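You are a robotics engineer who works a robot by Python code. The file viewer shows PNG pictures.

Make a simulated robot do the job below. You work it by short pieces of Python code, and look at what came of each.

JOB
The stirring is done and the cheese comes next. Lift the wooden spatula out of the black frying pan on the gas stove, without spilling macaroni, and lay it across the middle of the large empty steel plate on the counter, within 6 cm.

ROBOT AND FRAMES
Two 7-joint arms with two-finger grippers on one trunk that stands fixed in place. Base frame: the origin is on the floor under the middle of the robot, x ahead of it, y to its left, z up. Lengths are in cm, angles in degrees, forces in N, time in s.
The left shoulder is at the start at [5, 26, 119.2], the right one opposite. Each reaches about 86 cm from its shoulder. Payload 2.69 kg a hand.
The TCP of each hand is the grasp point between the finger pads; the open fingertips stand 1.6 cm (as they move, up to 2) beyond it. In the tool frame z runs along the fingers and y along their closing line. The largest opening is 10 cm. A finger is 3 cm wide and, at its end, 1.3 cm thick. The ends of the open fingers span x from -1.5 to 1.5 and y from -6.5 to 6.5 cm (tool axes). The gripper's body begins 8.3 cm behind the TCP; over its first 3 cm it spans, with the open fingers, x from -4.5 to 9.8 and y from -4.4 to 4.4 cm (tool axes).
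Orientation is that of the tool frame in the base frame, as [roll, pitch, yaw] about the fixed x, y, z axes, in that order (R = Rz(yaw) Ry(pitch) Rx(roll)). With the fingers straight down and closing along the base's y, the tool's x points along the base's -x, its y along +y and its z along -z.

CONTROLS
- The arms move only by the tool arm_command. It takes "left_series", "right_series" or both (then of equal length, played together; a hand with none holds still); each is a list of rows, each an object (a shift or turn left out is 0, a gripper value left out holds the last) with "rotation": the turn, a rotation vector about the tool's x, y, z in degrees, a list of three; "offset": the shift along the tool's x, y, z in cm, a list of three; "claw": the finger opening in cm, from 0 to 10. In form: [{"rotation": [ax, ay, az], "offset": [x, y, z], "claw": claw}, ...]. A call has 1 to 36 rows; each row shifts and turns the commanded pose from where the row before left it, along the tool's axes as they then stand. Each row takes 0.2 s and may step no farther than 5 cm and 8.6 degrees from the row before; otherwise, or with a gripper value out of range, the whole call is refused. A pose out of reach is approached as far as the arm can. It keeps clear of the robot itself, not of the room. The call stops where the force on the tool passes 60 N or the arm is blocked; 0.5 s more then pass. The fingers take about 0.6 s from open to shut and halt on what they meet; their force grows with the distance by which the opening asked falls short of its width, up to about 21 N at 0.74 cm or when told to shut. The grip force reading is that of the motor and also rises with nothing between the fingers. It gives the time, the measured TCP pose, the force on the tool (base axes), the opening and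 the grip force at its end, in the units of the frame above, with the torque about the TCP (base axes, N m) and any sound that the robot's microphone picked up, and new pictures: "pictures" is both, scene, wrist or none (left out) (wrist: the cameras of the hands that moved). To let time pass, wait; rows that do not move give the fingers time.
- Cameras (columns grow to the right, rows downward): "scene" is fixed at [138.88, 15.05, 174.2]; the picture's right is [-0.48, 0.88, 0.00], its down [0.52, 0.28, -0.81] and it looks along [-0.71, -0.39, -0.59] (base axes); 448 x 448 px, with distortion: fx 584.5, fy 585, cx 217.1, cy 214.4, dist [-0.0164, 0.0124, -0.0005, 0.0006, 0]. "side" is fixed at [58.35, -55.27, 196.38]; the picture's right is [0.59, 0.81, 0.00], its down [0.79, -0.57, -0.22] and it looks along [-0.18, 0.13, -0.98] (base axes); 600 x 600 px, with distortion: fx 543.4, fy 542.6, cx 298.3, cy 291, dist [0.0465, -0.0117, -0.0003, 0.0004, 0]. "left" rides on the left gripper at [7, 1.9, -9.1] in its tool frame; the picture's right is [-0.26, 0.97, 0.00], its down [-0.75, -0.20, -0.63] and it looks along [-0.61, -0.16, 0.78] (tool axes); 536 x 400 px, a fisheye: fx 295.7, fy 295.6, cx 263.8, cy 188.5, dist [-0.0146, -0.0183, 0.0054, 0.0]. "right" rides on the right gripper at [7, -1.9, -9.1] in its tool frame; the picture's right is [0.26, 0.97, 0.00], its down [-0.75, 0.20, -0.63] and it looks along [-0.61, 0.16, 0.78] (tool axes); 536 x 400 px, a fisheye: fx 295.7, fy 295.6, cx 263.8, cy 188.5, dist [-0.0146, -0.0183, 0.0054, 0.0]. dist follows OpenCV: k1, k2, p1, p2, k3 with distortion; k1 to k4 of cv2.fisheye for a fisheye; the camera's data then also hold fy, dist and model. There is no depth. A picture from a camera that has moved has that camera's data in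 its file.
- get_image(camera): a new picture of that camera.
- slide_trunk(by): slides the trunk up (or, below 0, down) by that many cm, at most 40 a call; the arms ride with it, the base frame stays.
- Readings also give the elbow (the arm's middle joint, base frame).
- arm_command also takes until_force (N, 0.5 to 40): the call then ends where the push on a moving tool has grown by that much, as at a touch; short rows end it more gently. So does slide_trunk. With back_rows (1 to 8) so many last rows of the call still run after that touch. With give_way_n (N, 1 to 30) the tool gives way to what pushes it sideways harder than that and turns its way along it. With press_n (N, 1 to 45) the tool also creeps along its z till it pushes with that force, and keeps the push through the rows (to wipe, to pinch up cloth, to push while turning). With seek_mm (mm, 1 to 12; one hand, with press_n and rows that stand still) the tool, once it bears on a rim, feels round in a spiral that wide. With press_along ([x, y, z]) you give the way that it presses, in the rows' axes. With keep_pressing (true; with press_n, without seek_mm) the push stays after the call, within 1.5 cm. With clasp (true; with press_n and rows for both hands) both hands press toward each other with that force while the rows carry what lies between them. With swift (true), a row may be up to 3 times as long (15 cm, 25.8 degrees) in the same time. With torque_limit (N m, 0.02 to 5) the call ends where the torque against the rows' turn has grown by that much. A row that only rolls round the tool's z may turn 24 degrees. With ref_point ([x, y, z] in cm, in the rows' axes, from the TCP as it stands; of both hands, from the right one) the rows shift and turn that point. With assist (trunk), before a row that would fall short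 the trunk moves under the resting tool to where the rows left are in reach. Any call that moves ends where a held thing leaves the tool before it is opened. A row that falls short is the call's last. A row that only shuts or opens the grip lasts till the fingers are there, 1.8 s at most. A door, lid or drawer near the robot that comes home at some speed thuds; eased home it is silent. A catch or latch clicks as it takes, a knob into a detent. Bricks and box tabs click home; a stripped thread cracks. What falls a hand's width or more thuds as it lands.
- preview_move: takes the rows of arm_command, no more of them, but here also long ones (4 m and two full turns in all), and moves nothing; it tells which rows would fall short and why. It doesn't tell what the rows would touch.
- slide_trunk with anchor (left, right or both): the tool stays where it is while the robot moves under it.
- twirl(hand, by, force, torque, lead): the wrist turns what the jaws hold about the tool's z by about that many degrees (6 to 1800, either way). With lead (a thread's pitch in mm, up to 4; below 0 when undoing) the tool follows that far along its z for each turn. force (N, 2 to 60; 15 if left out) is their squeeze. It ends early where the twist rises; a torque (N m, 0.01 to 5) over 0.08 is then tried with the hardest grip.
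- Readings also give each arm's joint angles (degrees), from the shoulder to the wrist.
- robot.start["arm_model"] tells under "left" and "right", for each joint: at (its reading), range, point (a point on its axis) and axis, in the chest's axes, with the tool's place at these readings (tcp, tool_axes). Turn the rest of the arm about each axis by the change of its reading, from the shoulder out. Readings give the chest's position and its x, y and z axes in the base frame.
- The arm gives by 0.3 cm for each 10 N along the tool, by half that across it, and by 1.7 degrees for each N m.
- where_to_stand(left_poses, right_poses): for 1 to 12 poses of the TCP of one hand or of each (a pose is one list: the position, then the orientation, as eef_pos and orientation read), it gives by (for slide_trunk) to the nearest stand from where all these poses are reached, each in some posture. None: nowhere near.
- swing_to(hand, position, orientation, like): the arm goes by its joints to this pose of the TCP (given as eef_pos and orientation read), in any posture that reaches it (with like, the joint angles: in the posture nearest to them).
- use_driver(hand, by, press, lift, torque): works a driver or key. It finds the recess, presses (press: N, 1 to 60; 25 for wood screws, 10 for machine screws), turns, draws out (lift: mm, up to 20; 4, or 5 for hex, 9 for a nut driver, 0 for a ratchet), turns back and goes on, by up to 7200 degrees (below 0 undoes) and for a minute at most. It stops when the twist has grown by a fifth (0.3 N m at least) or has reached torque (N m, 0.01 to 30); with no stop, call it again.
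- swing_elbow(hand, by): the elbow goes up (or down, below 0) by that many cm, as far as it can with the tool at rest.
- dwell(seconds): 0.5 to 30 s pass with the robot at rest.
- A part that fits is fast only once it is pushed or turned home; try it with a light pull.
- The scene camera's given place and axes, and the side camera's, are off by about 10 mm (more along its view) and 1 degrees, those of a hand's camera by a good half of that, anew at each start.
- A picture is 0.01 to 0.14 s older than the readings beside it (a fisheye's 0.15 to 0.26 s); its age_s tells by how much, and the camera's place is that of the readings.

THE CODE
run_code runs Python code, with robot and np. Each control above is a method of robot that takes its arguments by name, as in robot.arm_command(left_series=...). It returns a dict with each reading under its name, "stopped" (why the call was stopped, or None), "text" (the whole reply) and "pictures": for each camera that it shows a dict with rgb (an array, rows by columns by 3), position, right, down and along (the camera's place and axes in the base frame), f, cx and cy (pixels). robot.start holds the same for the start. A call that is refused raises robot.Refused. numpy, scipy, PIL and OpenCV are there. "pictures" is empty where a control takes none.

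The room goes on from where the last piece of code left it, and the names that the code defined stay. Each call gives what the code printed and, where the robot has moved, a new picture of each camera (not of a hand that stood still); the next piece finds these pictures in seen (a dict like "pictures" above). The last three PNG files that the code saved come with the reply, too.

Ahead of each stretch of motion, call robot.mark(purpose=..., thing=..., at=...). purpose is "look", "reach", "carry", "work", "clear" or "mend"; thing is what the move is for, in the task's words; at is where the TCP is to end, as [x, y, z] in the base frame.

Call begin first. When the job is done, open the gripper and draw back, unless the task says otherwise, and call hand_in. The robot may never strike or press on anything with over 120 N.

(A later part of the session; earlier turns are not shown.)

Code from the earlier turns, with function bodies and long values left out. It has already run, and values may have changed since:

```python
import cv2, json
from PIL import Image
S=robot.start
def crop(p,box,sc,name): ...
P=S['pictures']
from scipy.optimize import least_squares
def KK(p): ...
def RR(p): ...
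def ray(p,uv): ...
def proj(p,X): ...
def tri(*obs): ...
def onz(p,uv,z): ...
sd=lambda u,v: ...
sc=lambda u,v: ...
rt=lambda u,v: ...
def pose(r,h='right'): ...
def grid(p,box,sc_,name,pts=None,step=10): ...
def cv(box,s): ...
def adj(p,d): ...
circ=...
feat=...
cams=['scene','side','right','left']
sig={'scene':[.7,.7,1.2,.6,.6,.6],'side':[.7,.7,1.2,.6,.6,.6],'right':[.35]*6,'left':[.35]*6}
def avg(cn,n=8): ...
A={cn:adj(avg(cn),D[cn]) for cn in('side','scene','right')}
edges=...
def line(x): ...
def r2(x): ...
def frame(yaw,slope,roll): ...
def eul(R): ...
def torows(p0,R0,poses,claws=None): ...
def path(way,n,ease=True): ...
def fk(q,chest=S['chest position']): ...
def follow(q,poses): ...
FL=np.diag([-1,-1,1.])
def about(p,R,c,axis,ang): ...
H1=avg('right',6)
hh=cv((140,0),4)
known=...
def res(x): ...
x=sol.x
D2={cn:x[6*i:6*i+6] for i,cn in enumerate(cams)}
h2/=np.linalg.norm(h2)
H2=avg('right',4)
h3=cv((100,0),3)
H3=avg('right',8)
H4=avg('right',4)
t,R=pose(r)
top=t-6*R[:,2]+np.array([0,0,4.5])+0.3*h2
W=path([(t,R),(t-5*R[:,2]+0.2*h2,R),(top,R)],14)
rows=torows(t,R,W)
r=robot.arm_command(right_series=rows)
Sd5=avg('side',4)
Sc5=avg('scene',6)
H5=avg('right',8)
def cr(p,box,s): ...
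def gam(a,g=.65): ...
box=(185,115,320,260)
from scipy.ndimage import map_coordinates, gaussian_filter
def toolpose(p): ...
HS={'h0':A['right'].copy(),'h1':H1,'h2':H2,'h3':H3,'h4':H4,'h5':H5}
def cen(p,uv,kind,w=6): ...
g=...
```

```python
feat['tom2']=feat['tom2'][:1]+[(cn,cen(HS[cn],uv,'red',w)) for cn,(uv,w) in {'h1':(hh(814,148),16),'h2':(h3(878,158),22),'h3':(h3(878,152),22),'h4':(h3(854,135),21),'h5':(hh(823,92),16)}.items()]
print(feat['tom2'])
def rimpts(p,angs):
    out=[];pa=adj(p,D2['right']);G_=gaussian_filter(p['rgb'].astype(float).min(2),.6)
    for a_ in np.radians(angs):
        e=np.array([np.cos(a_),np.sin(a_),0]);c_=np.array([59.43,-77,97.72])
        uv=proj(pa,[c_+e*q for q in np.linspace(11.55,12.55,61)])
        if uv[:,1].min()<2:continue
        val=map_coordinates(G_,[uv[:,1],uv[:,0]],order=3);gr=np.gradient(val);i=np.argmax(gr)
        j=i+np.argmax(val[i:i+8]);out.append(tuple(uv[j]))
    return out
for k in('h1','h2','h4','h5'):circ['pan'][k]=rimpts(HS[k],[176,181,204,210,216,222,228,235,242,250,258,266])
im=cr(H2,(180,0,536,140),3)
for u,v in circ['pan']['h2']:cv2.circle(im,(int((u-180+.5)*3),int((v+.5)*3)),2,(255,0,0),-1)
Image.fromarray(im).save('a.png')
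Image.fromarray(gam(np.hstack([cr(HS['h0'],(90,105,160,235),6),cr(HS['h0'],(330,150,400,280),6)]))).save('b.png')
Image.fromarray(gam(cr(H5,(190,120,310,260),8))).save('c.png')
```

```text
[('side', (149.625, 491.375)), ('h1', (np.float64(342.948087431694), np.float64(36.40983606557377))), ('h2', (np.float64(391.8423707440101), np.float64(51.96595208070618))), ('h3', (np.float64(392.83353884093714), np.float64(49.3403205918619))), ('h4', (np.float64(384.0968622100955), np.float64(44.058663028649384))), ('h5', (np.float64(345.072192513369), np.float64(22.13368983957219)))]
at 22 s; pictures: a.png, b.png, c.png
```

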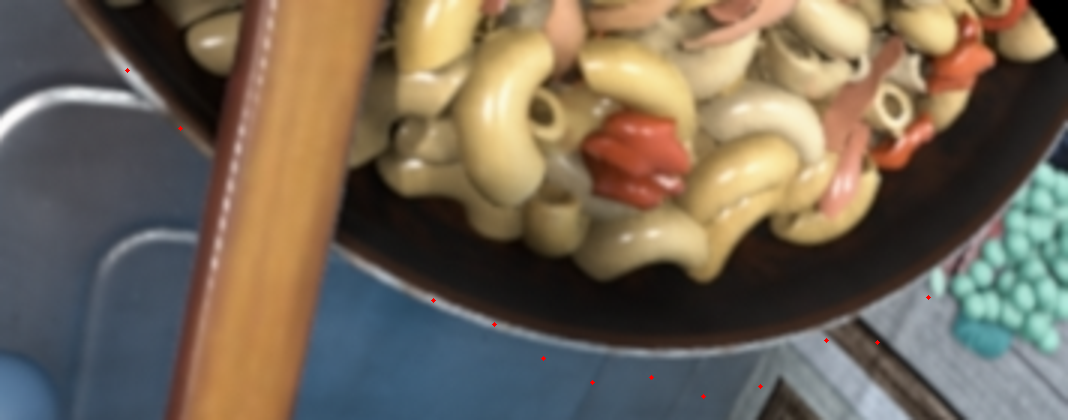

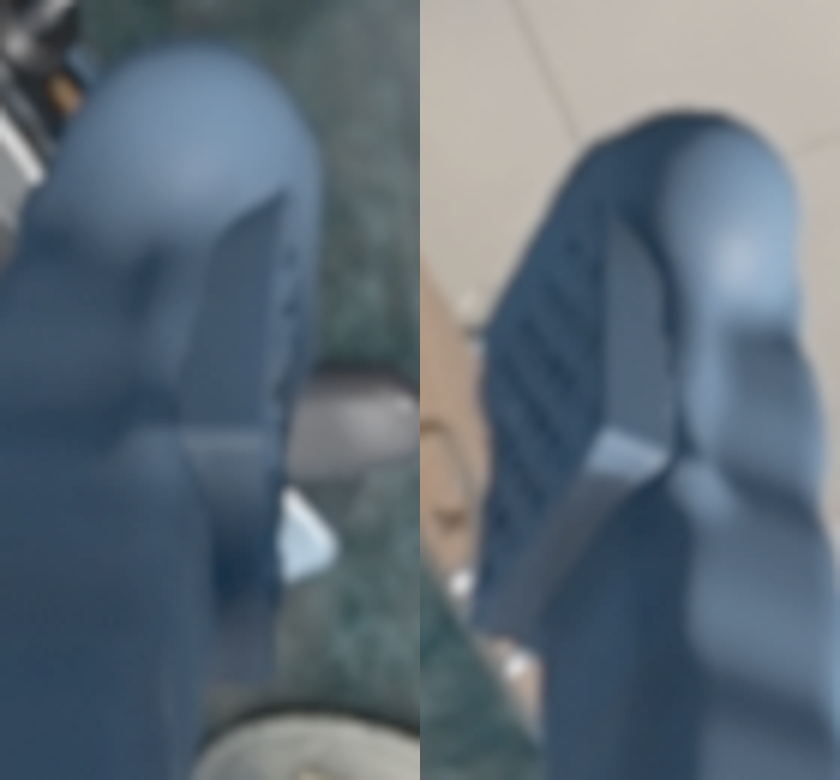

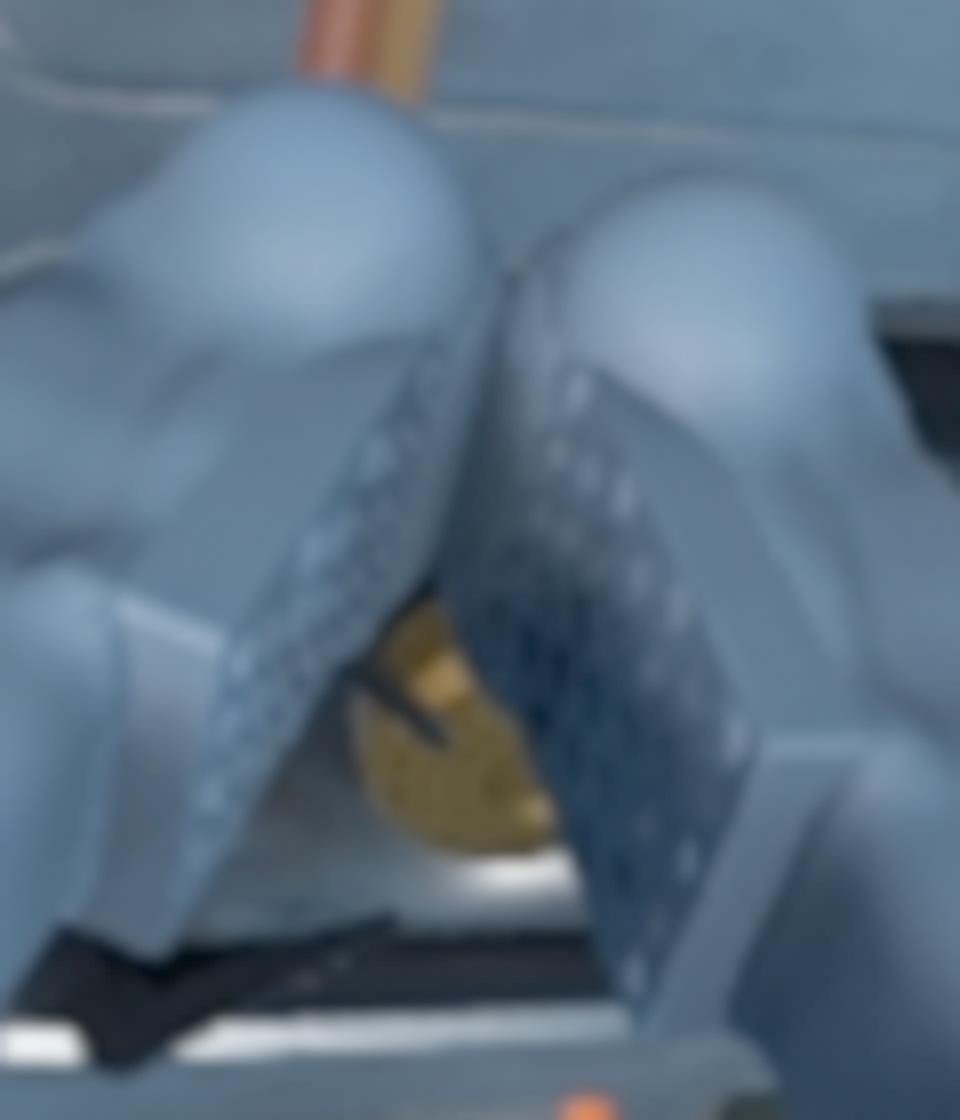

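```python
def snap(p,pts,w=3):
    # snap to the dark-to-bright edge at the inner side of the rim, then step to the rim's line
    G_=gaussian_filter(p['rgb'].astype(float).mean(2),.5);out=[]
    for u,v in pts:
        vs=np.linspace(v-w,v+w,61);val=map_coordinates(G_,[vs,np.full(61,u)],order=3);out.append((u,vs[np.argmax(val)]))
    return out
k3=cv((180,0),3)
circ['pan']['h2']=snap(H2,[k3(*x) for x in[(190,130),(345,250),(420,292),(520,328),(620,346),(720,352),(800,338)]])+[k3(*x) for x in[(68,3),(900,295),(985,228),(1060,130)]]
circ['pan']['h4']=snap(H4,[h3(*x) for x in[(480,140),(570,215),(660,265),(780,303),(900,316),(1000,310)]])+[h3(338,3)]
circ['pan']['h5']=snap(H5,[hh(*x) for x in[(510,126),(600,185),(700,230),(800,256),(900,265),(1030,254)]])+[hh(378,3)]
circ['pan']['h1']=snap(H1,[hh(*x) for x in[(440,114),(560,212),(700,292),(880,319),(1030,313)]])+[hh(357,5)]
f6a=cv((90,105),6);f6b=lambda u,v:cv((330,150),6)(u-420,v);f8=cv((190,120),8);f5=cv((140,100),5)
# per opening: [left, right] x [ball, pad top front, pad top rear, pad front lower end]
FI={10:[[f6a(190,165),f6a(262,432),f6a(274,680),f6a(287,190)],[f6b(700,210),f6b(603,435),f6b(474,635),f6b(610,208)]],
4.54:[[f5(199,190),f5(202,432),f5(188,622),f5(282,230)],[f5(923,343),f5(902,565),f5(822,738),f5(842,342)]],
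0:[[f8(318,240),f8(226,635),f8(165,958),f8(425,338)],[f8(718,325),f8(762,738),f8(640,1035),f8(578,362)]]}
t0,R00=pose(S)
PP=dict(P);PP.update(HS)
names=list(feat);nf=len(names)
xf=np.array([3.4,-7.6, .8,2.5,8.5, 1.2,.8,6, 1.2,1.6,8.5, 14,30])
x0=np.concatenate([x[:32]]+[tri(*[(PP[cn],uv) for cn,uv in feat[k]])[0] for k in names]+[[35.05,-88.54,36.8,15.7],xf,np.zeros(30)])
edges['h2']=([h3(452,160),h3(360,680)],[h3(590,160),h3(478,680)])
def fingerpts(f,op):
    a_=np.radians({10:0,4.54:f[11],0:f[12]}[op]);Q=np.array([[np.cos(a_),-np.sin(a_)],[np.sin(a_),np.cos(a_)]])
    L=[f[2:5],f[5:8],f[5:8]*[-1,1,1],f[8:11]]
    return np.array([[l_[0],*(Q@l_[1:]+f[:2])] for l_ in L])
def cams_(x):
    C={cn:adj(P[cn],x[6*i:6*i+6]) for i,cn in enumerate(cams)}
    for i in range(1,6):C['h%d'%i]=adj(HS['h%d'%i],x[12:18]+x[-30:].reshape(5,6)[i-1])
    return C
def res(x):
    C=cams_(x)
    r_=[x[6*i:6*i+6]/sig[cn] for i,cn in enumerate(cams)]+[(x[-30:].reshape(5,6)/[.06,.06,.06,.15,.15,.15]).ravel()]
    for j,(k,o_) in enumerate(circ.items()):
        cx,cy,z,rad=x[24+4*j:28+4*j]
        for cn,pts in o_.items():
            r_.append([(np.hypot(*(onz(C[cn],uv,z)[:2]-[cx,cy]))-rad)/(.07 if cn[0]=='h' else .2) for uv in pts])
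    for j,k in enumerate(names):
        for cn,uv in feat[k]: r_.append((proj(C[cn],x[32+3*j:35+3*j])[0]-uv)/(2 if k in('bowl','stain','hend','knob','tom2','tip') else .8))
    for cn,X,uv in known: r_.append((proj(C[cn],X)[0]-uv)/1.5)
    oo,dd=line(x[32+3*nf:36+3*nf])
    for cn,es in edges.items():
        n=[np.cross(ray(C[cn],e[0]),ray(C[cn],e[1])) for e in es];m=sum(v/np.linalg.norm(v) for v in n)/2
        r_.append([m@(oo+s*dd-C[cn]['position'])/.12 for s in((7,15) if cn!='right' else (13,18))])
    f=x[36+3*nf:49+3*nf]
    for op,(l_,rr) in FI.items():
        X=fingerpts(f,op)
        r_.append(((proj(C['right'],t0+(X*[1,-1,1])@R00.T)-l_)/1.2).ravel());r_.append(((proj(C['right'],t0+X@R00.T)-rr)/1.2).ravel())
    X10,X4,X0=[fingerpts(f,op) for op in(10,4.54,0)]
    r_.append([(X10[0,1]-X0[0,1]-5)/.12,(X4[0,1]-X0[0,1]-2.27)/.1,(X10[0,1]-5.8)/.3,(X10[0,2]-.85)/.3,(X10[0,0]-.78)/.2])
    r_.append(((proj(C['right'],t0+np.array([[1.3,-f[0],f[1]],[1.3,f[0],f[1]]])@R00.T)-[(115,324),(368.5,352)])/8).ravel())
    return np.concatenate(r_)
sol=least_squares(res,x0,loss='soft_l1',max_nfev=40);x3=sol.x
print(x3[:24].reshape(4,6));print(x3[24:32].reshape(2,4))
for j,k in enumerate(names):print(k,x3[32+3*j:35+3*j])
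print(x3[32+3*nf:]);print(res(x3).round(1))
for op in FI:print(op,fingerpts(x3[36+3*nf:49+3*nf],op).round(2).tolist())
```

```text
[[-0.18 -0.7  -0.46  0.66 -0.01  0.55]
 [-0.04  0.17  0.61 -0.46 -0.04 -0.02]
 [ 0.61  0.12 -1.01 -0.05 -0.06 -0.12]
 [-0.04 -0.15  0.3  -0.23 -0.08  0.13]]
[[ 67.89 -31.5   84.51  12.44]
 [ 59.64 -76.91  97.67  12.06]]
tip [ 37.04 -87.01 102.37]
pink [ 52.75 -74.89  97.12]
hend [ 46.94 -48.99 100.16]
hj [ 52.85 -61.92  97.83]
corner [ 61.07 -54.17  90.46]
tom [ 60.03 -66.75  98.03]
speck [ 41.98 -76.2   90.76]
knob [ 44.07 -64.39  87.84]
bowl [ 94.62 -15.08  85.17]
stain [102.71 -43.51  82.42]
sp2 [ 39.29 -78.72  90.81]
tom2 [ 53.16 -82.8   96.65]
garlic [  43.02 -106.48   90.28]
[ 34.62 -89.05  37.38  15.31   3.12  -7.47   0.92   2.85   8.21   1.02   1.12   5.34   0.84   2.01   8.18  17.85  32.7   -0.    -0.08  -0.01  -0.91
  -0.24   1.43  -0.    -0.01  -0.02  -0.06  -0.04   0.05  -0.02   0.02  -0.     0.04   0.06   0.    -0.01   0.04   0.04   0.04   0.05  -0.03   0.04
   0.01   0.     0.06  -0.09  -0.14]
[-0.3 -1.  -0.4  1.1 -0.   0.9 -0.1  0.2  0.5 -0.8 -0.1 -0.   1.7  0.3 -2.9 -0.1 -0.2 -0.3 -0.1 -0.4  0.9 -0.7 -0.2  0.4 -0.  -1.3 -0.2 -6.1 -1.6
  9.6 -0.  -0.1 -0.3 -0.4 -0.3  0.4 -0.3  0.4 -0.   0.2  0.4  0.  -0.2  0.6  0.7  0.2  0.4 -0.2  0.7  0.2  0.1  0.4 -0.6 -1.  -0.7  0.3  0.1 -0.2
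 -1.5 -0.7  0.3  0.3  0.   0.3  0.1  0.1 -1.1  0.  -1.2 -0.4  0.3  0.8  0.   1.3  0.2  0.1 -1.6 -1.8  0.1 -0.   0.6  1.  -0.2  0.9  0.1  0.4 -0.1
  0.5 -1.2 -0.8  0.2 -0.2  0.2 -0.8  0.5  0.4 -0.1 -0.   2.   2.2  1.9  0.3 -0.3  0.4  0.4  0.6 -1.2 -0.4  0.  -0.1 -0.1  0.2  0.   1.1  0.1  1.3
  0.1 -1.8 -0.2 -0.3 -0.4 -0.2 -0.3  0.1  0.2 -0.1 -0.2  0.1 -0.1 -0.4 -0.   0.   0.  -0.5  0.3  0.2  0.4  0.1  0.1 -0.   0.5  0.7 -0.9  0.1  0.5
 -0.2 -0.1 -0.  -0.3 -0.2 -0.1  0.5  0.7 -0.1  0.5  0.5  0.2 -0.7  0.  -1.6  0.2  0.5 -0.1  0.3  0.4 -0.   0.6  0.1  0.2 -0.1 -0.   0.2 -0.2  0.3
 -0.1 -0.   0.1  0.   0.4 -0.3  0.2 -0.6 -0.6  0.1 -0.2  0.5 -0.3  0.   0.1 -0.   0.4  0.3 -0.6  0.1  0.5  0.4 -0.3  0.6  0.1  0.5  0.3 -1.1  0.2
  0.3  0.   0.2 -0.2  0.1  0.2 -0.3  0.2 -0.2  0.2  0.1  0.  -0.7 -0.1 -0.1  0.   0.4 -0.2  0.3  0.3 -0.1 -0.3 -0.7  3.2 -0.4 -0.1  0.1 -0.3 -0.3
  0.   0.5 -0.3 -0.9 -0.4 -0.1 -0.1 -0.  -0.  -0.5 -0.9 -0.1  0.6  0.4 -0.3 -0.2  0.2  0.1  0.1  0.9 -0.1 -0.1 -0.1 -0.2 -0.3  0.1 -0.   0.2 -0.3
 -0.6 -1.3 -0.6  0.2  0.5 -0.  -0.1 -0.3  0.3 -0.7  1.3  0.4 -0.3  0.  -0.9 -1.1  0.   0.2 -0.8  0.3 -0.6 -0.4  0.9 -0.1 -0.3  0.  -0.1  0.5  0.2
 -1.9  0.2  0.3  1.2 -0.1  0.1  0.4  0.4 -0.  -0.9  1.2 -0.8 -1.   0.1  0.7  0.5  0.1 -0.2  0.3 -0.  -0.9 -0.4  0.6 -0.4  0.7 -0.2  0.1  0.3  0. ]
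10 [[0.92, 5.97, 0.74], [1.02, 4.24, -2.13], [-1.02, 4.24, -2.13], [0.84, 5.13, 0.71]]
4.54 [[0.92, 3.32, 1.22], [1.02, 2.55, -2.04], [-1.02, 2.55, -2.04], [0.84, 2.52, 0.93]]
0 [[0.92, 1.09, 0.98], [1.02, 1.18, -2.37], [-1.02, 1.18, -2.37], [0.84, 0.39, 0.5]]
at 22 s; pictures: none, as the robot has not moved
```

```python
C=cams_(x3);D3={cn:x3[6*i:6*i+6] for i,cn in enumerate(cams)}
PAN=x3[28:31];PL=x3[24:27]
def hedges(p,o_,d_,ss,half=2.0):
    # silhouette of the wooden handle by colour, at stations ss
    out=[];im=p['rgb'].astype(float);f=im[...,0]-im[...,2]
    for s in ss:
        X=o_+s*d_;v=X-p['position'];n=np.cross(d_,v);n/=np.linalg.norm(n)
        if n@h2<0:n=-n
        q=np.linspace(-half,half,161);uv=proj(p,X+q[:,None]*n)
        val=map_coordinates(f,[uv[:,1],uv[:,0]],order=1);gr=np.gradient(gaussian_filter(val,2))
        m=np.where(val>(np.median(np.r_[val[:15],val[-15:]])+min(np.percentile(val,90),40))/2)[0]
        out.append((s,q[m[0]],q[m[-1]],uv[m[0]],uv[m[-1]]))
    return out
o3,d3=line(x3[32+3*nf:36+3*nf]);h3v=np.cross([0,0,1],d3);h3v/=np.linalg.norm(h3v);u3=np.cross(d3,h3v)
for nm,p,ss in(('h5',C['h5'],[10,11,12,13,14,15]),('side',adj(Sd5,D3['side']),[12,13,14,15]),('scene',adj(Sc5,D3['scene']),[5,7,9,11,13,15]),('h2',C['h2'],[8,10,12,14]),('h3',C['h3'],[8,10,14,15]),('h4',C['h4'],[8,10,14,15]),('side0',adj(A['side'],np.zeros(6)) if 0 else dict(C['side'],rgb=A['side']['rgb']),[6,9,12,14]),('scene0',dict(C['scene'],rgb=A['scene']['rgb']),[6,9,12,14])):
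    v=p['position']-(o3+13*d3)
    print(nm,round(np.degrees(np.arctan2(v@h3v,v@u3)),1),[(s,round(float(a_+b_)/2,2),round(float(b_-a_),2)) for s,a_,b_,_,_ in hedges(p,o3,d3,ss)])
s5=cv((30,380),4);s6=cv((0,50),6)
print('blade end top',tri((adj(Sd5,D3['side']),s5(797,326)),(adj(Sc5,D3['scene']),s6(425,868))))
print('neck',tri((adj(Sd5,D3['side']),s5(610,283)),(adj(Sc5,D3['scene']),s6(412,745))))
print(o3,d3,(x3[32:35]-o3)@d3)
```

```text
h5 16.3 [(10, 0.43, 0.6), (11, 0.8, 1.15), (12, 0.79, 1.12), (13, 0.79, 1.12), (14, 0.78, 1.1), (15, 0.78, 1.1)]
side 7.1 [(12, 0.79, 0.83), (13, 0.78, 1.25), (14, 0.78, 1.25), (15, 0.76, 1.23)]
scene 10.1 [(5, 0.78, 1.2), (7, 0.81, 1.23), (9, 0.75, 1.15), (11, 0.66, 1.42), (13, 0.71, 1.43), (15, 0.59, 1.38)]
h2 18.8 [(8, -1.46, 1.07), (10, 0.03, 1.55), (12, 0.06, 1.68), (14, 0.09, 1.68)]
h3 18.9 [(8, -1.48, 1.05), (10, -0.47, 1.15), (14, -0.12, 1.1), (15, -0.1, 1.05)]
h4 18.5 [(8, -0.71, 2.42), (10, 0.11, 1.33), (14, -0.01, 0.93), (15, -0.04, 0.93)]
side0 7.1 [(6, 0.05, 1.9), (9, 0.01, 1.88), (12, 0.04, 1.78), (14, 0.06, 1.78)]
scene0 10.1 [(6, -0.02, 2.15), (9, -0.07, 2.15), (12, -0.02, 2.15), (14, -0.04, 2.18)]
blade end top (array([ 56.98, -69.14,  96.59]), [0.05, 0.05])
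neck (array([ 50.84, -74.74,  97.07]), [0.11, 0.11])
[ 34.62 -89.05 103.  ] [ 0.77  0.59 -0.26] 3.2108269528566105
at 22 s; pictures: none, as the robot has not moved
```

```python
def clear(tp,Rt,op):
    out=[]
    a_=np.radians(np.interp(op,[0,4.54,10],[32.7,17.85,0]));f=x3[36+3*nf:49+3*nf]
    Q=np.array([[np.cos(a_),-np.sin(a_)],[np.sin(a_),np.cos(a_)]]);yb,zb=Q@f[3:5]+f[:2]
    th=np.linspace(0,2*np.pi,720);rim=np.c_[PAN[0]+12.15*np.cos(th),PAN[1]+12.15*np.sin(th),np.full(720,97.75)]
    for sg in(-1,1):
        Xs=[tp+Rt@np.array([xx,sg*(yb+(3.1-yb)*w),zb+(-7.5-zb)*w]) for xx in(-.8,.8) for w in(0,.15,.3)]
        out.append(min(np.linalg.norm(rim-X,axis=1).min() for X in Xs)-.9)
    return np.round(out,2)
Rn=frame(37.2,13.5,33)@FL
for s in(13,13.5,14,14.5):
    Gc=o3+s*d3+.78*h3v+.1*u3
    print(s,Gc,[clear(Gc-.7*Rn[:,2],Rn,op) for op in(3,2,.7)])
Gc=o3+14*d3+.78*h3v+.1*u3
pre=Gc-5.7*Rn[:,2]
t,R=pose(r)
W=path([(t,R),(pre,Rn)],6)
rows=torows(t,R,W,[1,2,3,3.5,3.5,3.5])
print(robot.preview_move(right_series=rows)['text'])
robot.mark(purpose='mend',thing='wooden spatula',at=[float(v) for v in Gc-.7*Rn[:,2]])
r=robot.arm_command(right_series=rows+[{}])
print(r['text'])
H6=avg('right',6);Sc6=avg('scene',6)
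grid(H6,(130,0,400,300),4,'a.png')
```

```text
13 [ 44.13 -80.8   99.66] [array([3.45, 2.48]), array([3.2 , 2.43]), array([2.94, 2.43])]
13.5 [ 44.52 -80.51  99.53] [array([3.03, 2.11]), array([2.78, 2.03]), array([2.5 , 2.01])]
14 [ 44.9  -80.21  99.4 ] [array([2.63, 1.77]), array([2.36, 1.66]), array([2.06, 1.6 ])]
14.5 [ 45.28 -79.92  99.27] [array([2.24, 1.48]), array([1.94, 1.33]), array([1.63, 1.23])]
every row is in reach
time: 23.3
left_eef_pos: [44.48, -0.49, 121.9]
left_orientation: [180.0, -0.1, 180.0]
left_ft_force: [0.0, -0.9, -0.8]
left_moment: [0.0, -0.02, -0.01]
left_width: 10.01
left_finger_force: 0.1
left_joint angles: [116.7, 8.5, -85.3, 78.8, -65.1, 103.0, -105.8]
left_elbow: [34.27, 29.03, 134.47]
right_eef_pos: [43.97, -76.99, 103.89]
right_orientation: [147.1, 13.5, 37.2]
right_ft_force: [-0.5, -0.3, -0.6]
right_moment: [0.01, -0.01, -0.01]
right_width: 3.5
right_finger_force: 0.1
right_joint angles: [66.2, 86.1, -62.1, 77.6, -124.3, 78.3, -47.8]
right_elbow: [9.01, -58.68, 118.81]
right joints allow a turn about the tool's z of: [220.0, -120.0]
trunk travel left (down, up): [-25.2, 7.0]
chest position: [0.01, -0.02, 119.49]
chest axes: [[1.0, 0.0, 0.0], [0.0, 1.0, 0.0001], [0.0, -0.0001, 1.0]]
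at 24 s; pictures: scene, right, side, a.png
```

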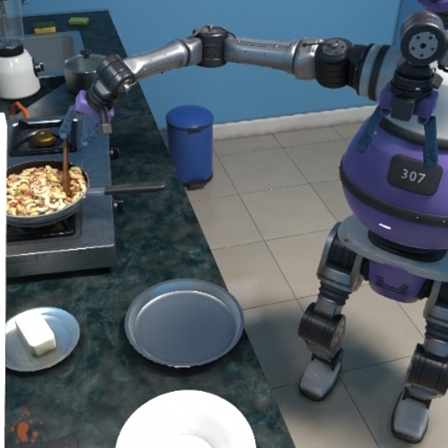

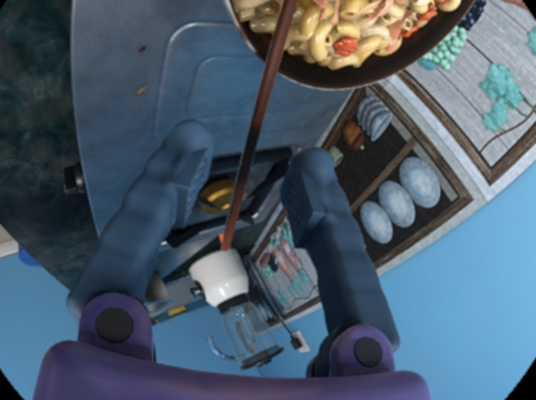

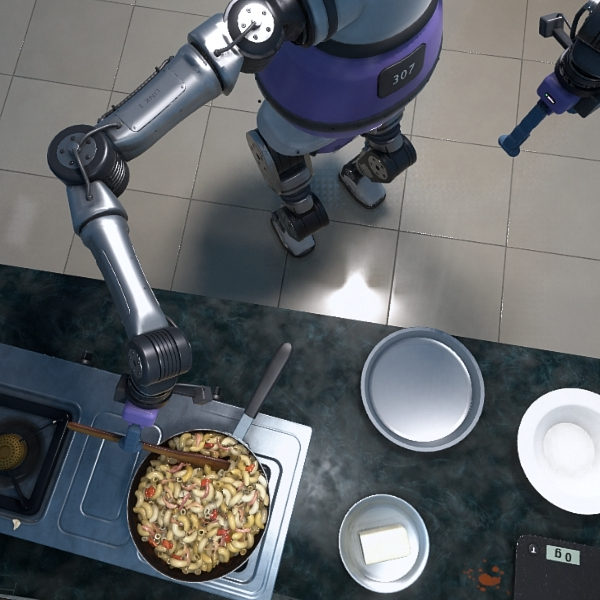

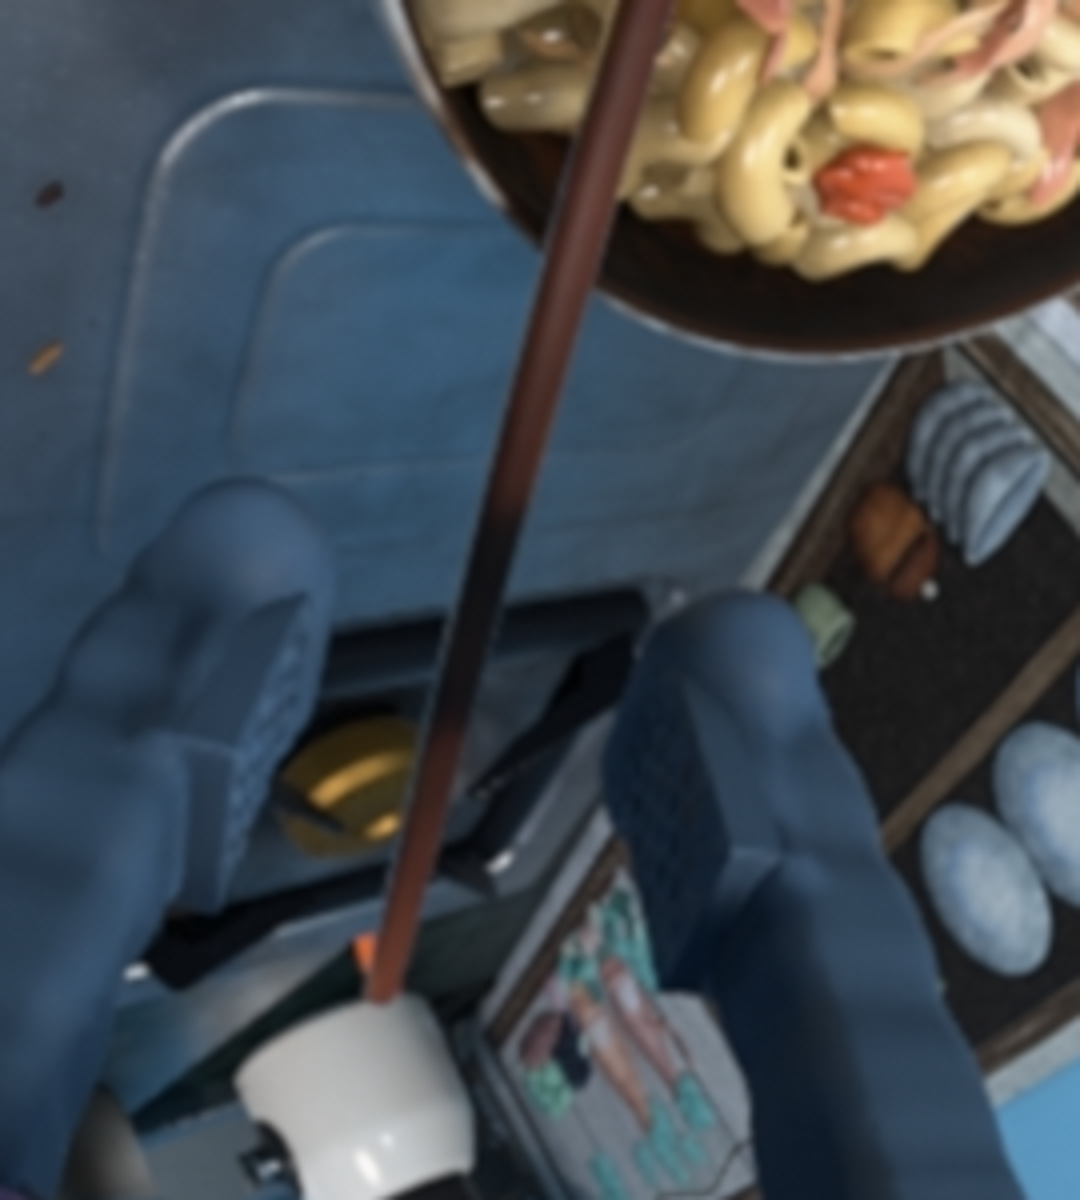

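```python
m4=cv((130,0),4)
FX={k:x3[32+3*j:35+3*j] for j,k in enumerate(names)}
ob={'speck':cen(H6,m4(49,193),'dark'),'sp2':cen(H6,m4(45,358),'or'),'tom2':cen(H6,m4(866,185),'red',16)}
rim6=snap(H6,[m4(*q) for q in[(620,305),(700,340),(800,356),(900,351),(1000,325),(1060,292)]])+[m4(*q) for q in[(392,20),(480,185)]]
def r6(e):
    c_=adj(H6,D3['right']+e)
    return np.r_[e/[.06,.06,.06,.15,.15,.15],np.concatenate([(proj(c_,FX[k])[0]-uv)/(2.5 if k=='tom2' else 1) for k,uv in ob.items()]),[(np.hypot(*(onz(c_,uv,PAN[2])[:2]-PAN[:2]))-x3[31])/.07 for uv in rim6]]
print(r6(np.zeros(6)));s_=least_squares(r6,np.zeros(6));print(s_.x,s_.fun)
C6=adj(H6,D3['right']+s_.x);C6n=adj(H6,D3['right'])
def midplane(p,e1,e2):
    n=[np.cross(ray(p,e[0]),ray(p,e[1])) for e in(e1,e2)];n=[v/np.linalg.norm(v) for v in n];return (n[0]+n[1])/2
e6=([m4(546,250),m4(399,850)],[m4(606,250),m4(440,850)])
ee=hedges(C['h5'],o3,d3,[11.5,12,14.5,15]);e5=([ee[1][3],ee[3][3]],[ee[1][4],ee[3][4]])
t,R=pose(r)
for c6 in(C6,C6n):
    m5=midplane(C['h5'],*e5);m6=midplane(c6,*e6)
    dd=np.cross(m5,m6);dd/=np.linalg.norm(dd);dd*=np.sign(dd@d3)
    X=np.linalg.solve([m5,m6,d3],[m5@C['h5']['position'],m6@c6['position'],d3@(o3+14*d3)])
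    print('line',X,np.degrees(np.arctan2(dd[1],dd[0])),np.degrees(np.arcsin(-dd[2])),'tool',R.T@(X-t),R.T@dd)
    print('tip',tri((c6,m4(382,1000)),(adj(Sc6,D3['scene']),(65.7,120.5)),(adj(seen['side'],D3['side']),(67,424.5))))
Sd6=avg('side',4)
grid(adj(Sd6,D3['side']),(55,400,255,490),6,'a.png',[X-10.8*dd])
grid(adj(Sc6,D3['scene']),(30,100,110,210),8,'b.png',[X-10.8*dd])
print(Gc,proj(C6,X-10.8*dd),m4(382,1000))
```

```text
[0.   0.   0.   0.   0.   0.   1.66 0.98 1.33 0.83 0.32 0.26 0.21 0.12 0.25 0.13 1.99 3.6  0.91 0.83]
[ 0.03 -0.03  0.07 -0.05 -0.06  0.2 ] [ 0.5  -0.51  1.09 -0.32 -0.37  1.34  1.13  0.82  0.73  0.77  0.36  0.45 -0.23 -0.44 -0.51 -0.93  0.54  1.87  0.67  0.52]
line [ 44.89 -80.08  99.66] 37.024485057215976 15.690740915855185 tool [-0.12  0.15  5.31] [ 1.   -0.02  0.03]
tip (array([ 36.53, -86.77, 102.22]), [0.26, 0.31, 0.1])
line [ 44.89 -80.1   99.6 ] 37.14146600020351 15.24357380876739 tool [-0.12  0.13  5.37] [ 1.   -0.02  0.03]
tip (array([ 36.5 , -86.77, 102.22]), [0.31, 0.33, 0.07])
[ 44.9  -80.21  99.4 ] [[224.89 248.47]] (225.125, 249.625)
at 24 s; pictures: a.png, b.png
```

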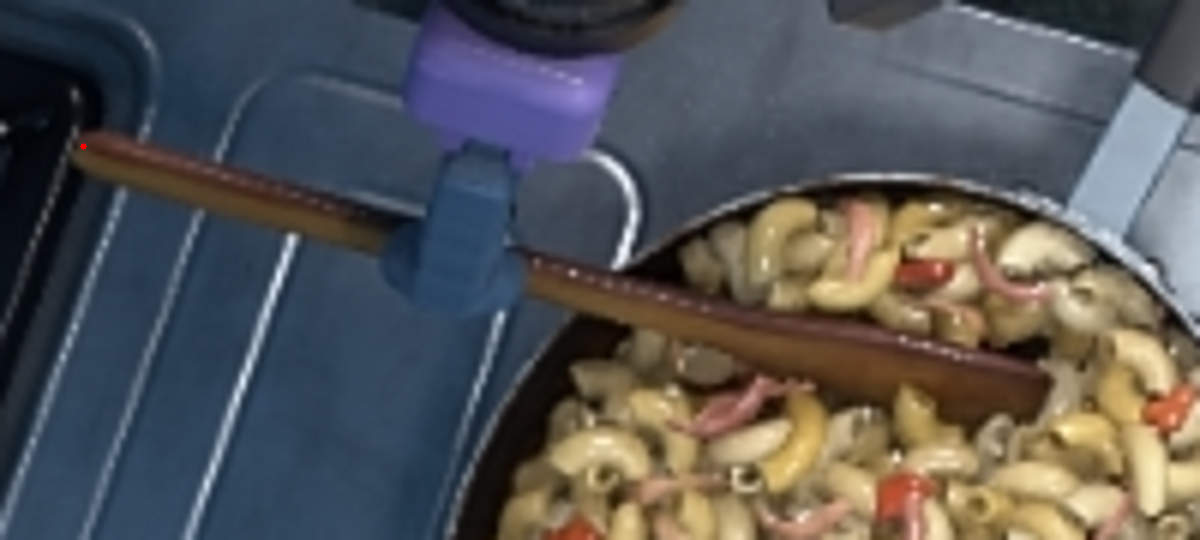

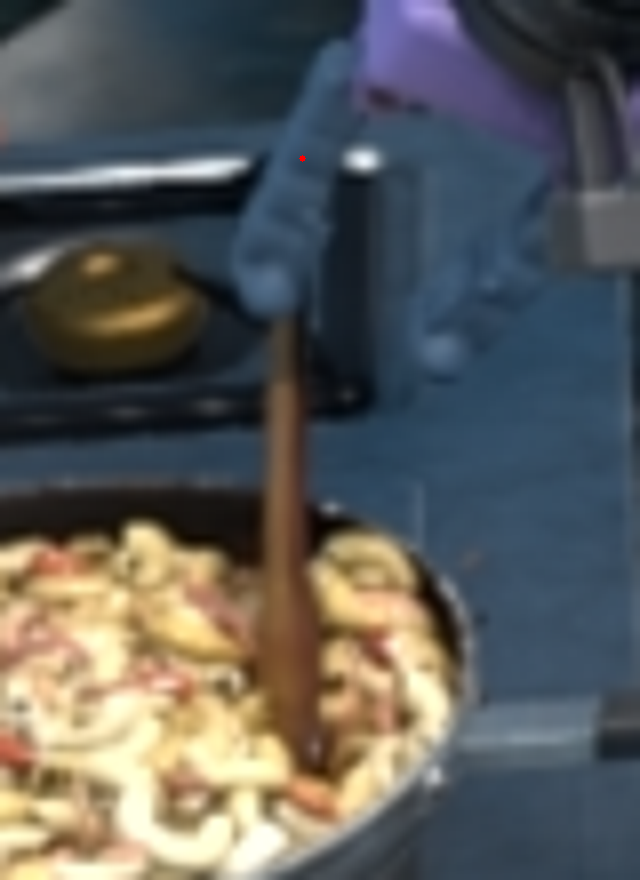

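```python
ims=[]
for k,c_,uv in(('h2',C['h2'],(226,320)),('h3',C['h3'],h3(396,995)),('h4',C['h4'],h3(370,912)),('h6',C6,m4(382,1000))):
    tt,Rt=toolpose(HS.get(k,H6))
    out=[]
    for s in(2.9,3.4):
        v=ray(c_,uv);Xt=c_['position']+v*((o3+s*d3-c_['position'])@d3)/(v@d3)
        out.append([round(float((Xt-o3)@h3v),2),round(float((Xt-o3)@u3),2)])
    print(k,out,Rt.T@(Xt-tt),'line at TCP',Rt.T@(o3+((tt-o3)@d3)*d3-tt))
    u,v=int(uv[0]),int(uv[1]);ims.append(gam(cr(c_,(u-20,v-45,u+25,v+15),7)))
Image.fromarray(np.hstack(ims)).save('a.png')
Image.fromarray(gam(np.vstack([cr(p,(200,0,340,130),4) for p in(H3,H4)]))).save('b.png')
```

```text
h2 [[-0.12, 0.26], [0.0, 0.6]] [-8.77  0.68 -1.98] line at TCP [-0.04  0.03  0.23]
h3 [[-0.24, 1.17], [-0.11, 1.48]] [-8.57  0.99 -2.84] line at TCP [-0.03  0.03  0.18]
h4 [[0.21, 0.41], [0.34, 0.79]] [-8.73  0.38 -0.95] line at TCP [-0.27  0.05  1.48]
h6 [[0.8, 0.21], [1.07, 0.54]] [-10.65   0.47   5.08] line at TCP [-0.13  0.85  6.35]
at 24 s; pictures: a.png, b.png
```

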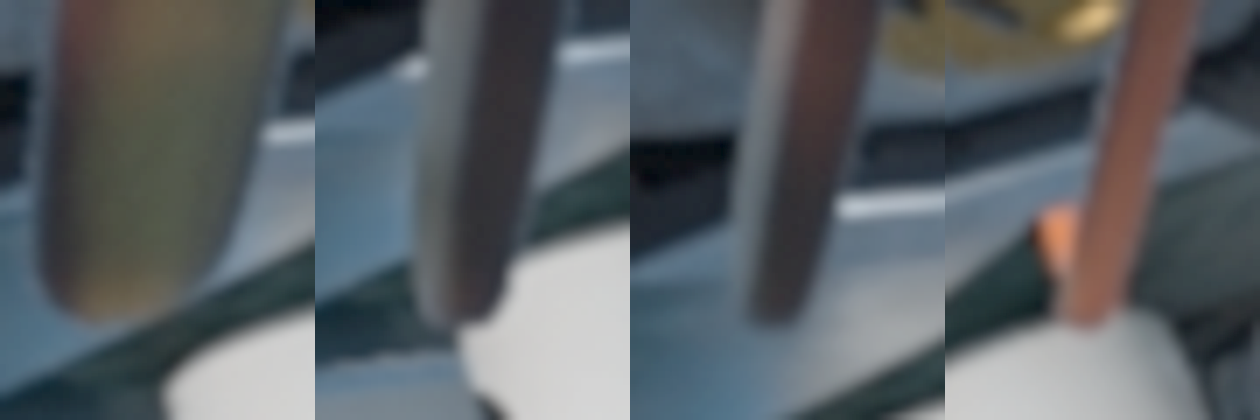

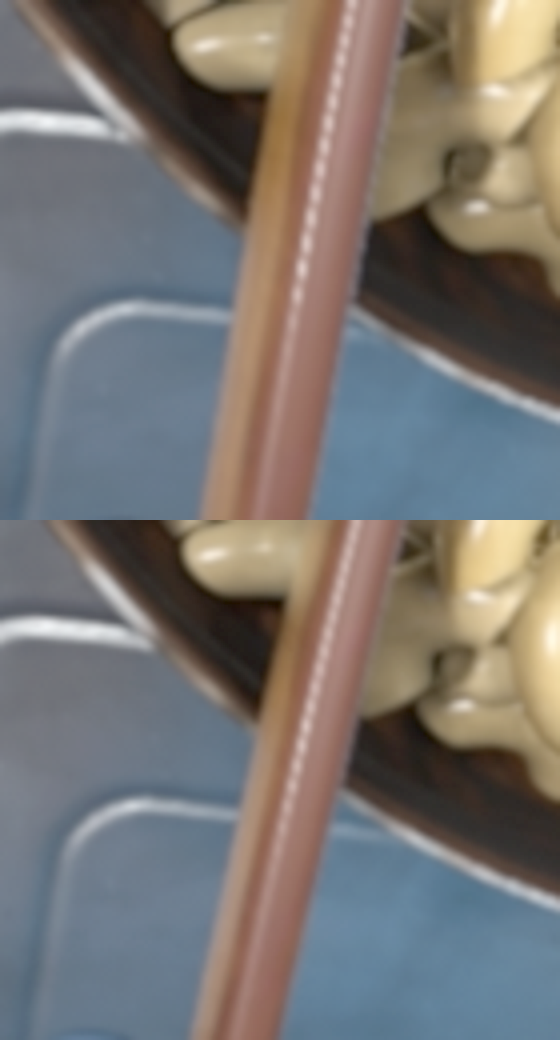

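```python
Rn=frame(37.1,14.5,37)@FL
Gc=np.array([44.89,-80.1,99.53])+.7*Rn[:,0]
Gt=Gc-.72*Rn[:,2]
print([clear(Gt,Rn,op) for op in(2.5,2,.7)])
t,R=pose(r)
W=path([(t,R),(Gt,Rn)],5)
rows=torows(t,R,W,[3,2.5,2.2,2.2,2.2])+[{},{'claw':1.3},{'claw':0},{},{}]
print(robot.preview_move(right_series=rows)['text'])
robot.mark(purpose='mend',thing='wooden spatula',at=[float(v) for v in Gt])
r=robot.arm_command(right_series=rows)
print(r['text'],Gt)
H7=avg('right',4)
Image.fromarray(gam(cr(H7,(150,0,380,330),3),.8)).save('a.png')
grid(avg('side',4),(50,390,290,590),4,'b.png')
```

```text
[array([1.91, 1.56]), array([1.77, 1.46]), array([1.45, 1.29])]
every row is in reach
time: 26.9
left_eef_pos: [44.49, -0.48, 121.9]
left_orientation: [180.0, 0.0, 180.0]
left_ft_force: [-0.8, 0.2, -0.1]
left_mean force: [-0.13, 0.0, 0.01]
left_moment: [0.0, 0.01, -0.02]
left_width: 10.01
left_finger_force: 0.1
left_joint angles: [116.7, 8.5, -85.3, 78.8, -65.1, 103.0, -105.8]
left_elbow: [34.27, 29.03, 134.47]
right_eef_pos: [45.21, -79.36, 100.19]
right_orientation: [143.0, 14.5, 37.2]
right_ft_force: [0.3, 0.1, 0.6]
right_mean force: [-0.21, -0.06, -0.09]
right_moment: [-0.01, 0.03, 0.04]
right_width: 0.67
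right_finger_force: 21.2
right_joint angles: [62.1, 83.8, -64.6, 72.7, -128.1, 68.6, -45.8]
right_elbow: [10.01, -58.53, 117.78]
right joints allow a turn about the tool's z of: [220.0, -120.0]
trunk travel left (down, up): [-25.2, 7.0]
chest position: [0.01, -0.01, 119.49]
chest axes: [[1.0, 0.0, 0.0], [0.0, 1.0, 0.0], [0.0, 0.0, 1.0]] [ 45.28 -79.26  99.91]
at 28 s; pictures: scene, right, side, a.png, b.png
```

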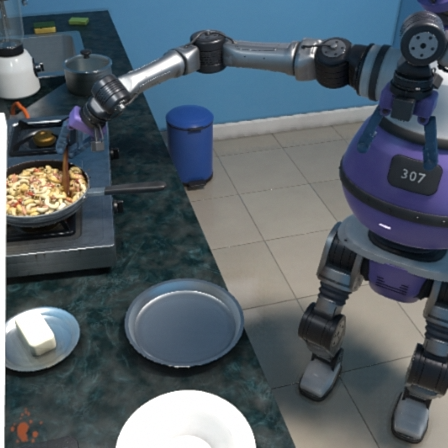

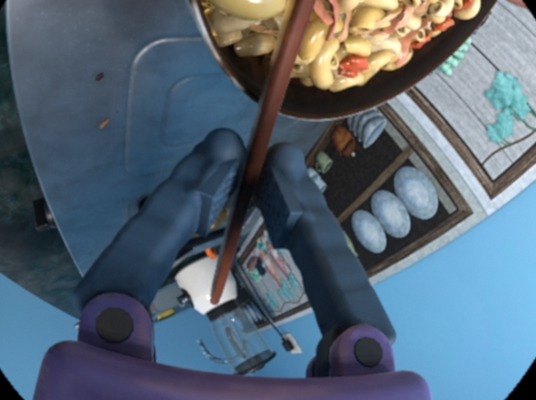

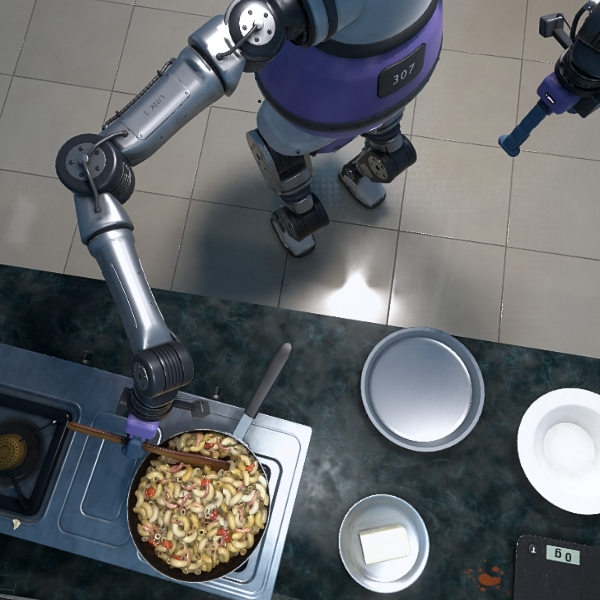

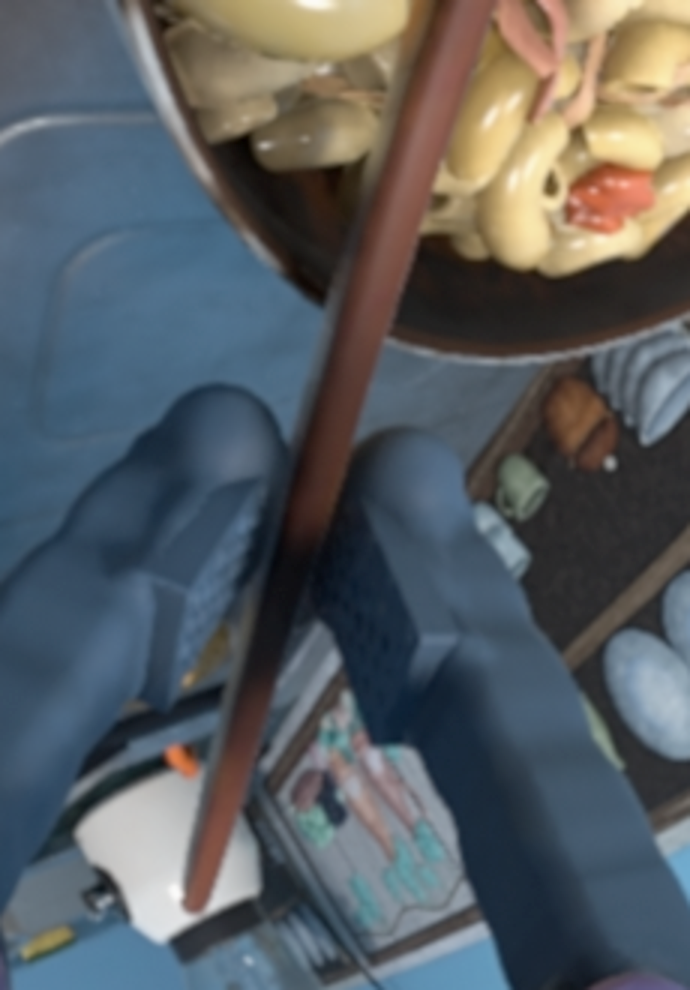

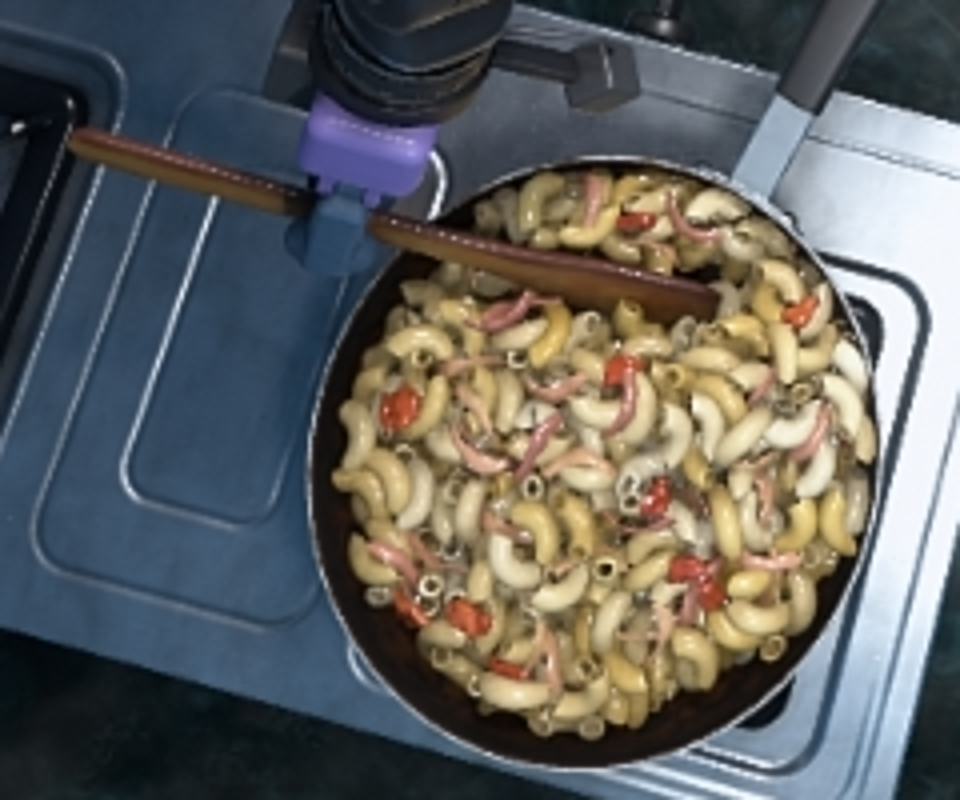

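```python
t,R=pose(r)
up_=np.array([0,0,1.])*np.cos(np.radians(20))+h3v*np.sin(np.radians(20))
W=path([(t,R),(t+2.5*up_,R)],5)
robot.mark(purpose='carry',thing='wooden spatula',at=[float(v) for v in t+2.5*up_])
r=robot.arm_command(right_series=torows(t,R,W)+[{}])
print(r['text'])
H8=avg('right',4)
Image.fromarray(gam(np.hstack([cr(p,(180,0,350,330),3) for p in(H7,H8)]),.8)).save('a.png')
grid(avg('side',4),(50,390,290,590),4,'b.png')
```

```text
time: 29.2
left_eef_pos: [44.48, -0.48, 121.91]
left_orientation: [180.0, 0.0, 180.0]
left_ft_force: [-0.5, 0.7, -0.3]
left_moment: [0.01, -0.01, -0.03]
left_width: 10.01
left_finger_force: 0.0
left_joint angles: [116.7, 8.5, -85.3, 78.7, -65.1, 103.0, -105.8]
left_elbow: [34.27, 29.03, 134.47]
right_eef_pos: [44.71, -78.69, 102.44]
right_orientation: [143.0, 14.5, 37.2]
right_ft_force: [-0.3, 0.2, -0.3]
right_moment: [-0.02, 0.0, -0.02]
right_width: 0.67
right_finger_force: 20.6
right_joint angles: [63.6, 85.6, -63.0, 75.9, -127.8, 72.1, -46.4]
right_elbow: [9.2, -58.78, 118.28]
right joints allow a turn about the tool's z of: [220.0, -120.0]
trunk travel left (down, up): [-25.2, 7.0]
chest position: [-0.0, -0.01, 119.49]
chest axes: [[1.0, 0.0, 0.0001], [0.0, 1.0, 0.0], [-0.0001, 0.0, 1.0]]
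at 29 s; pictures: scene, right, side, a.png, b.png
```

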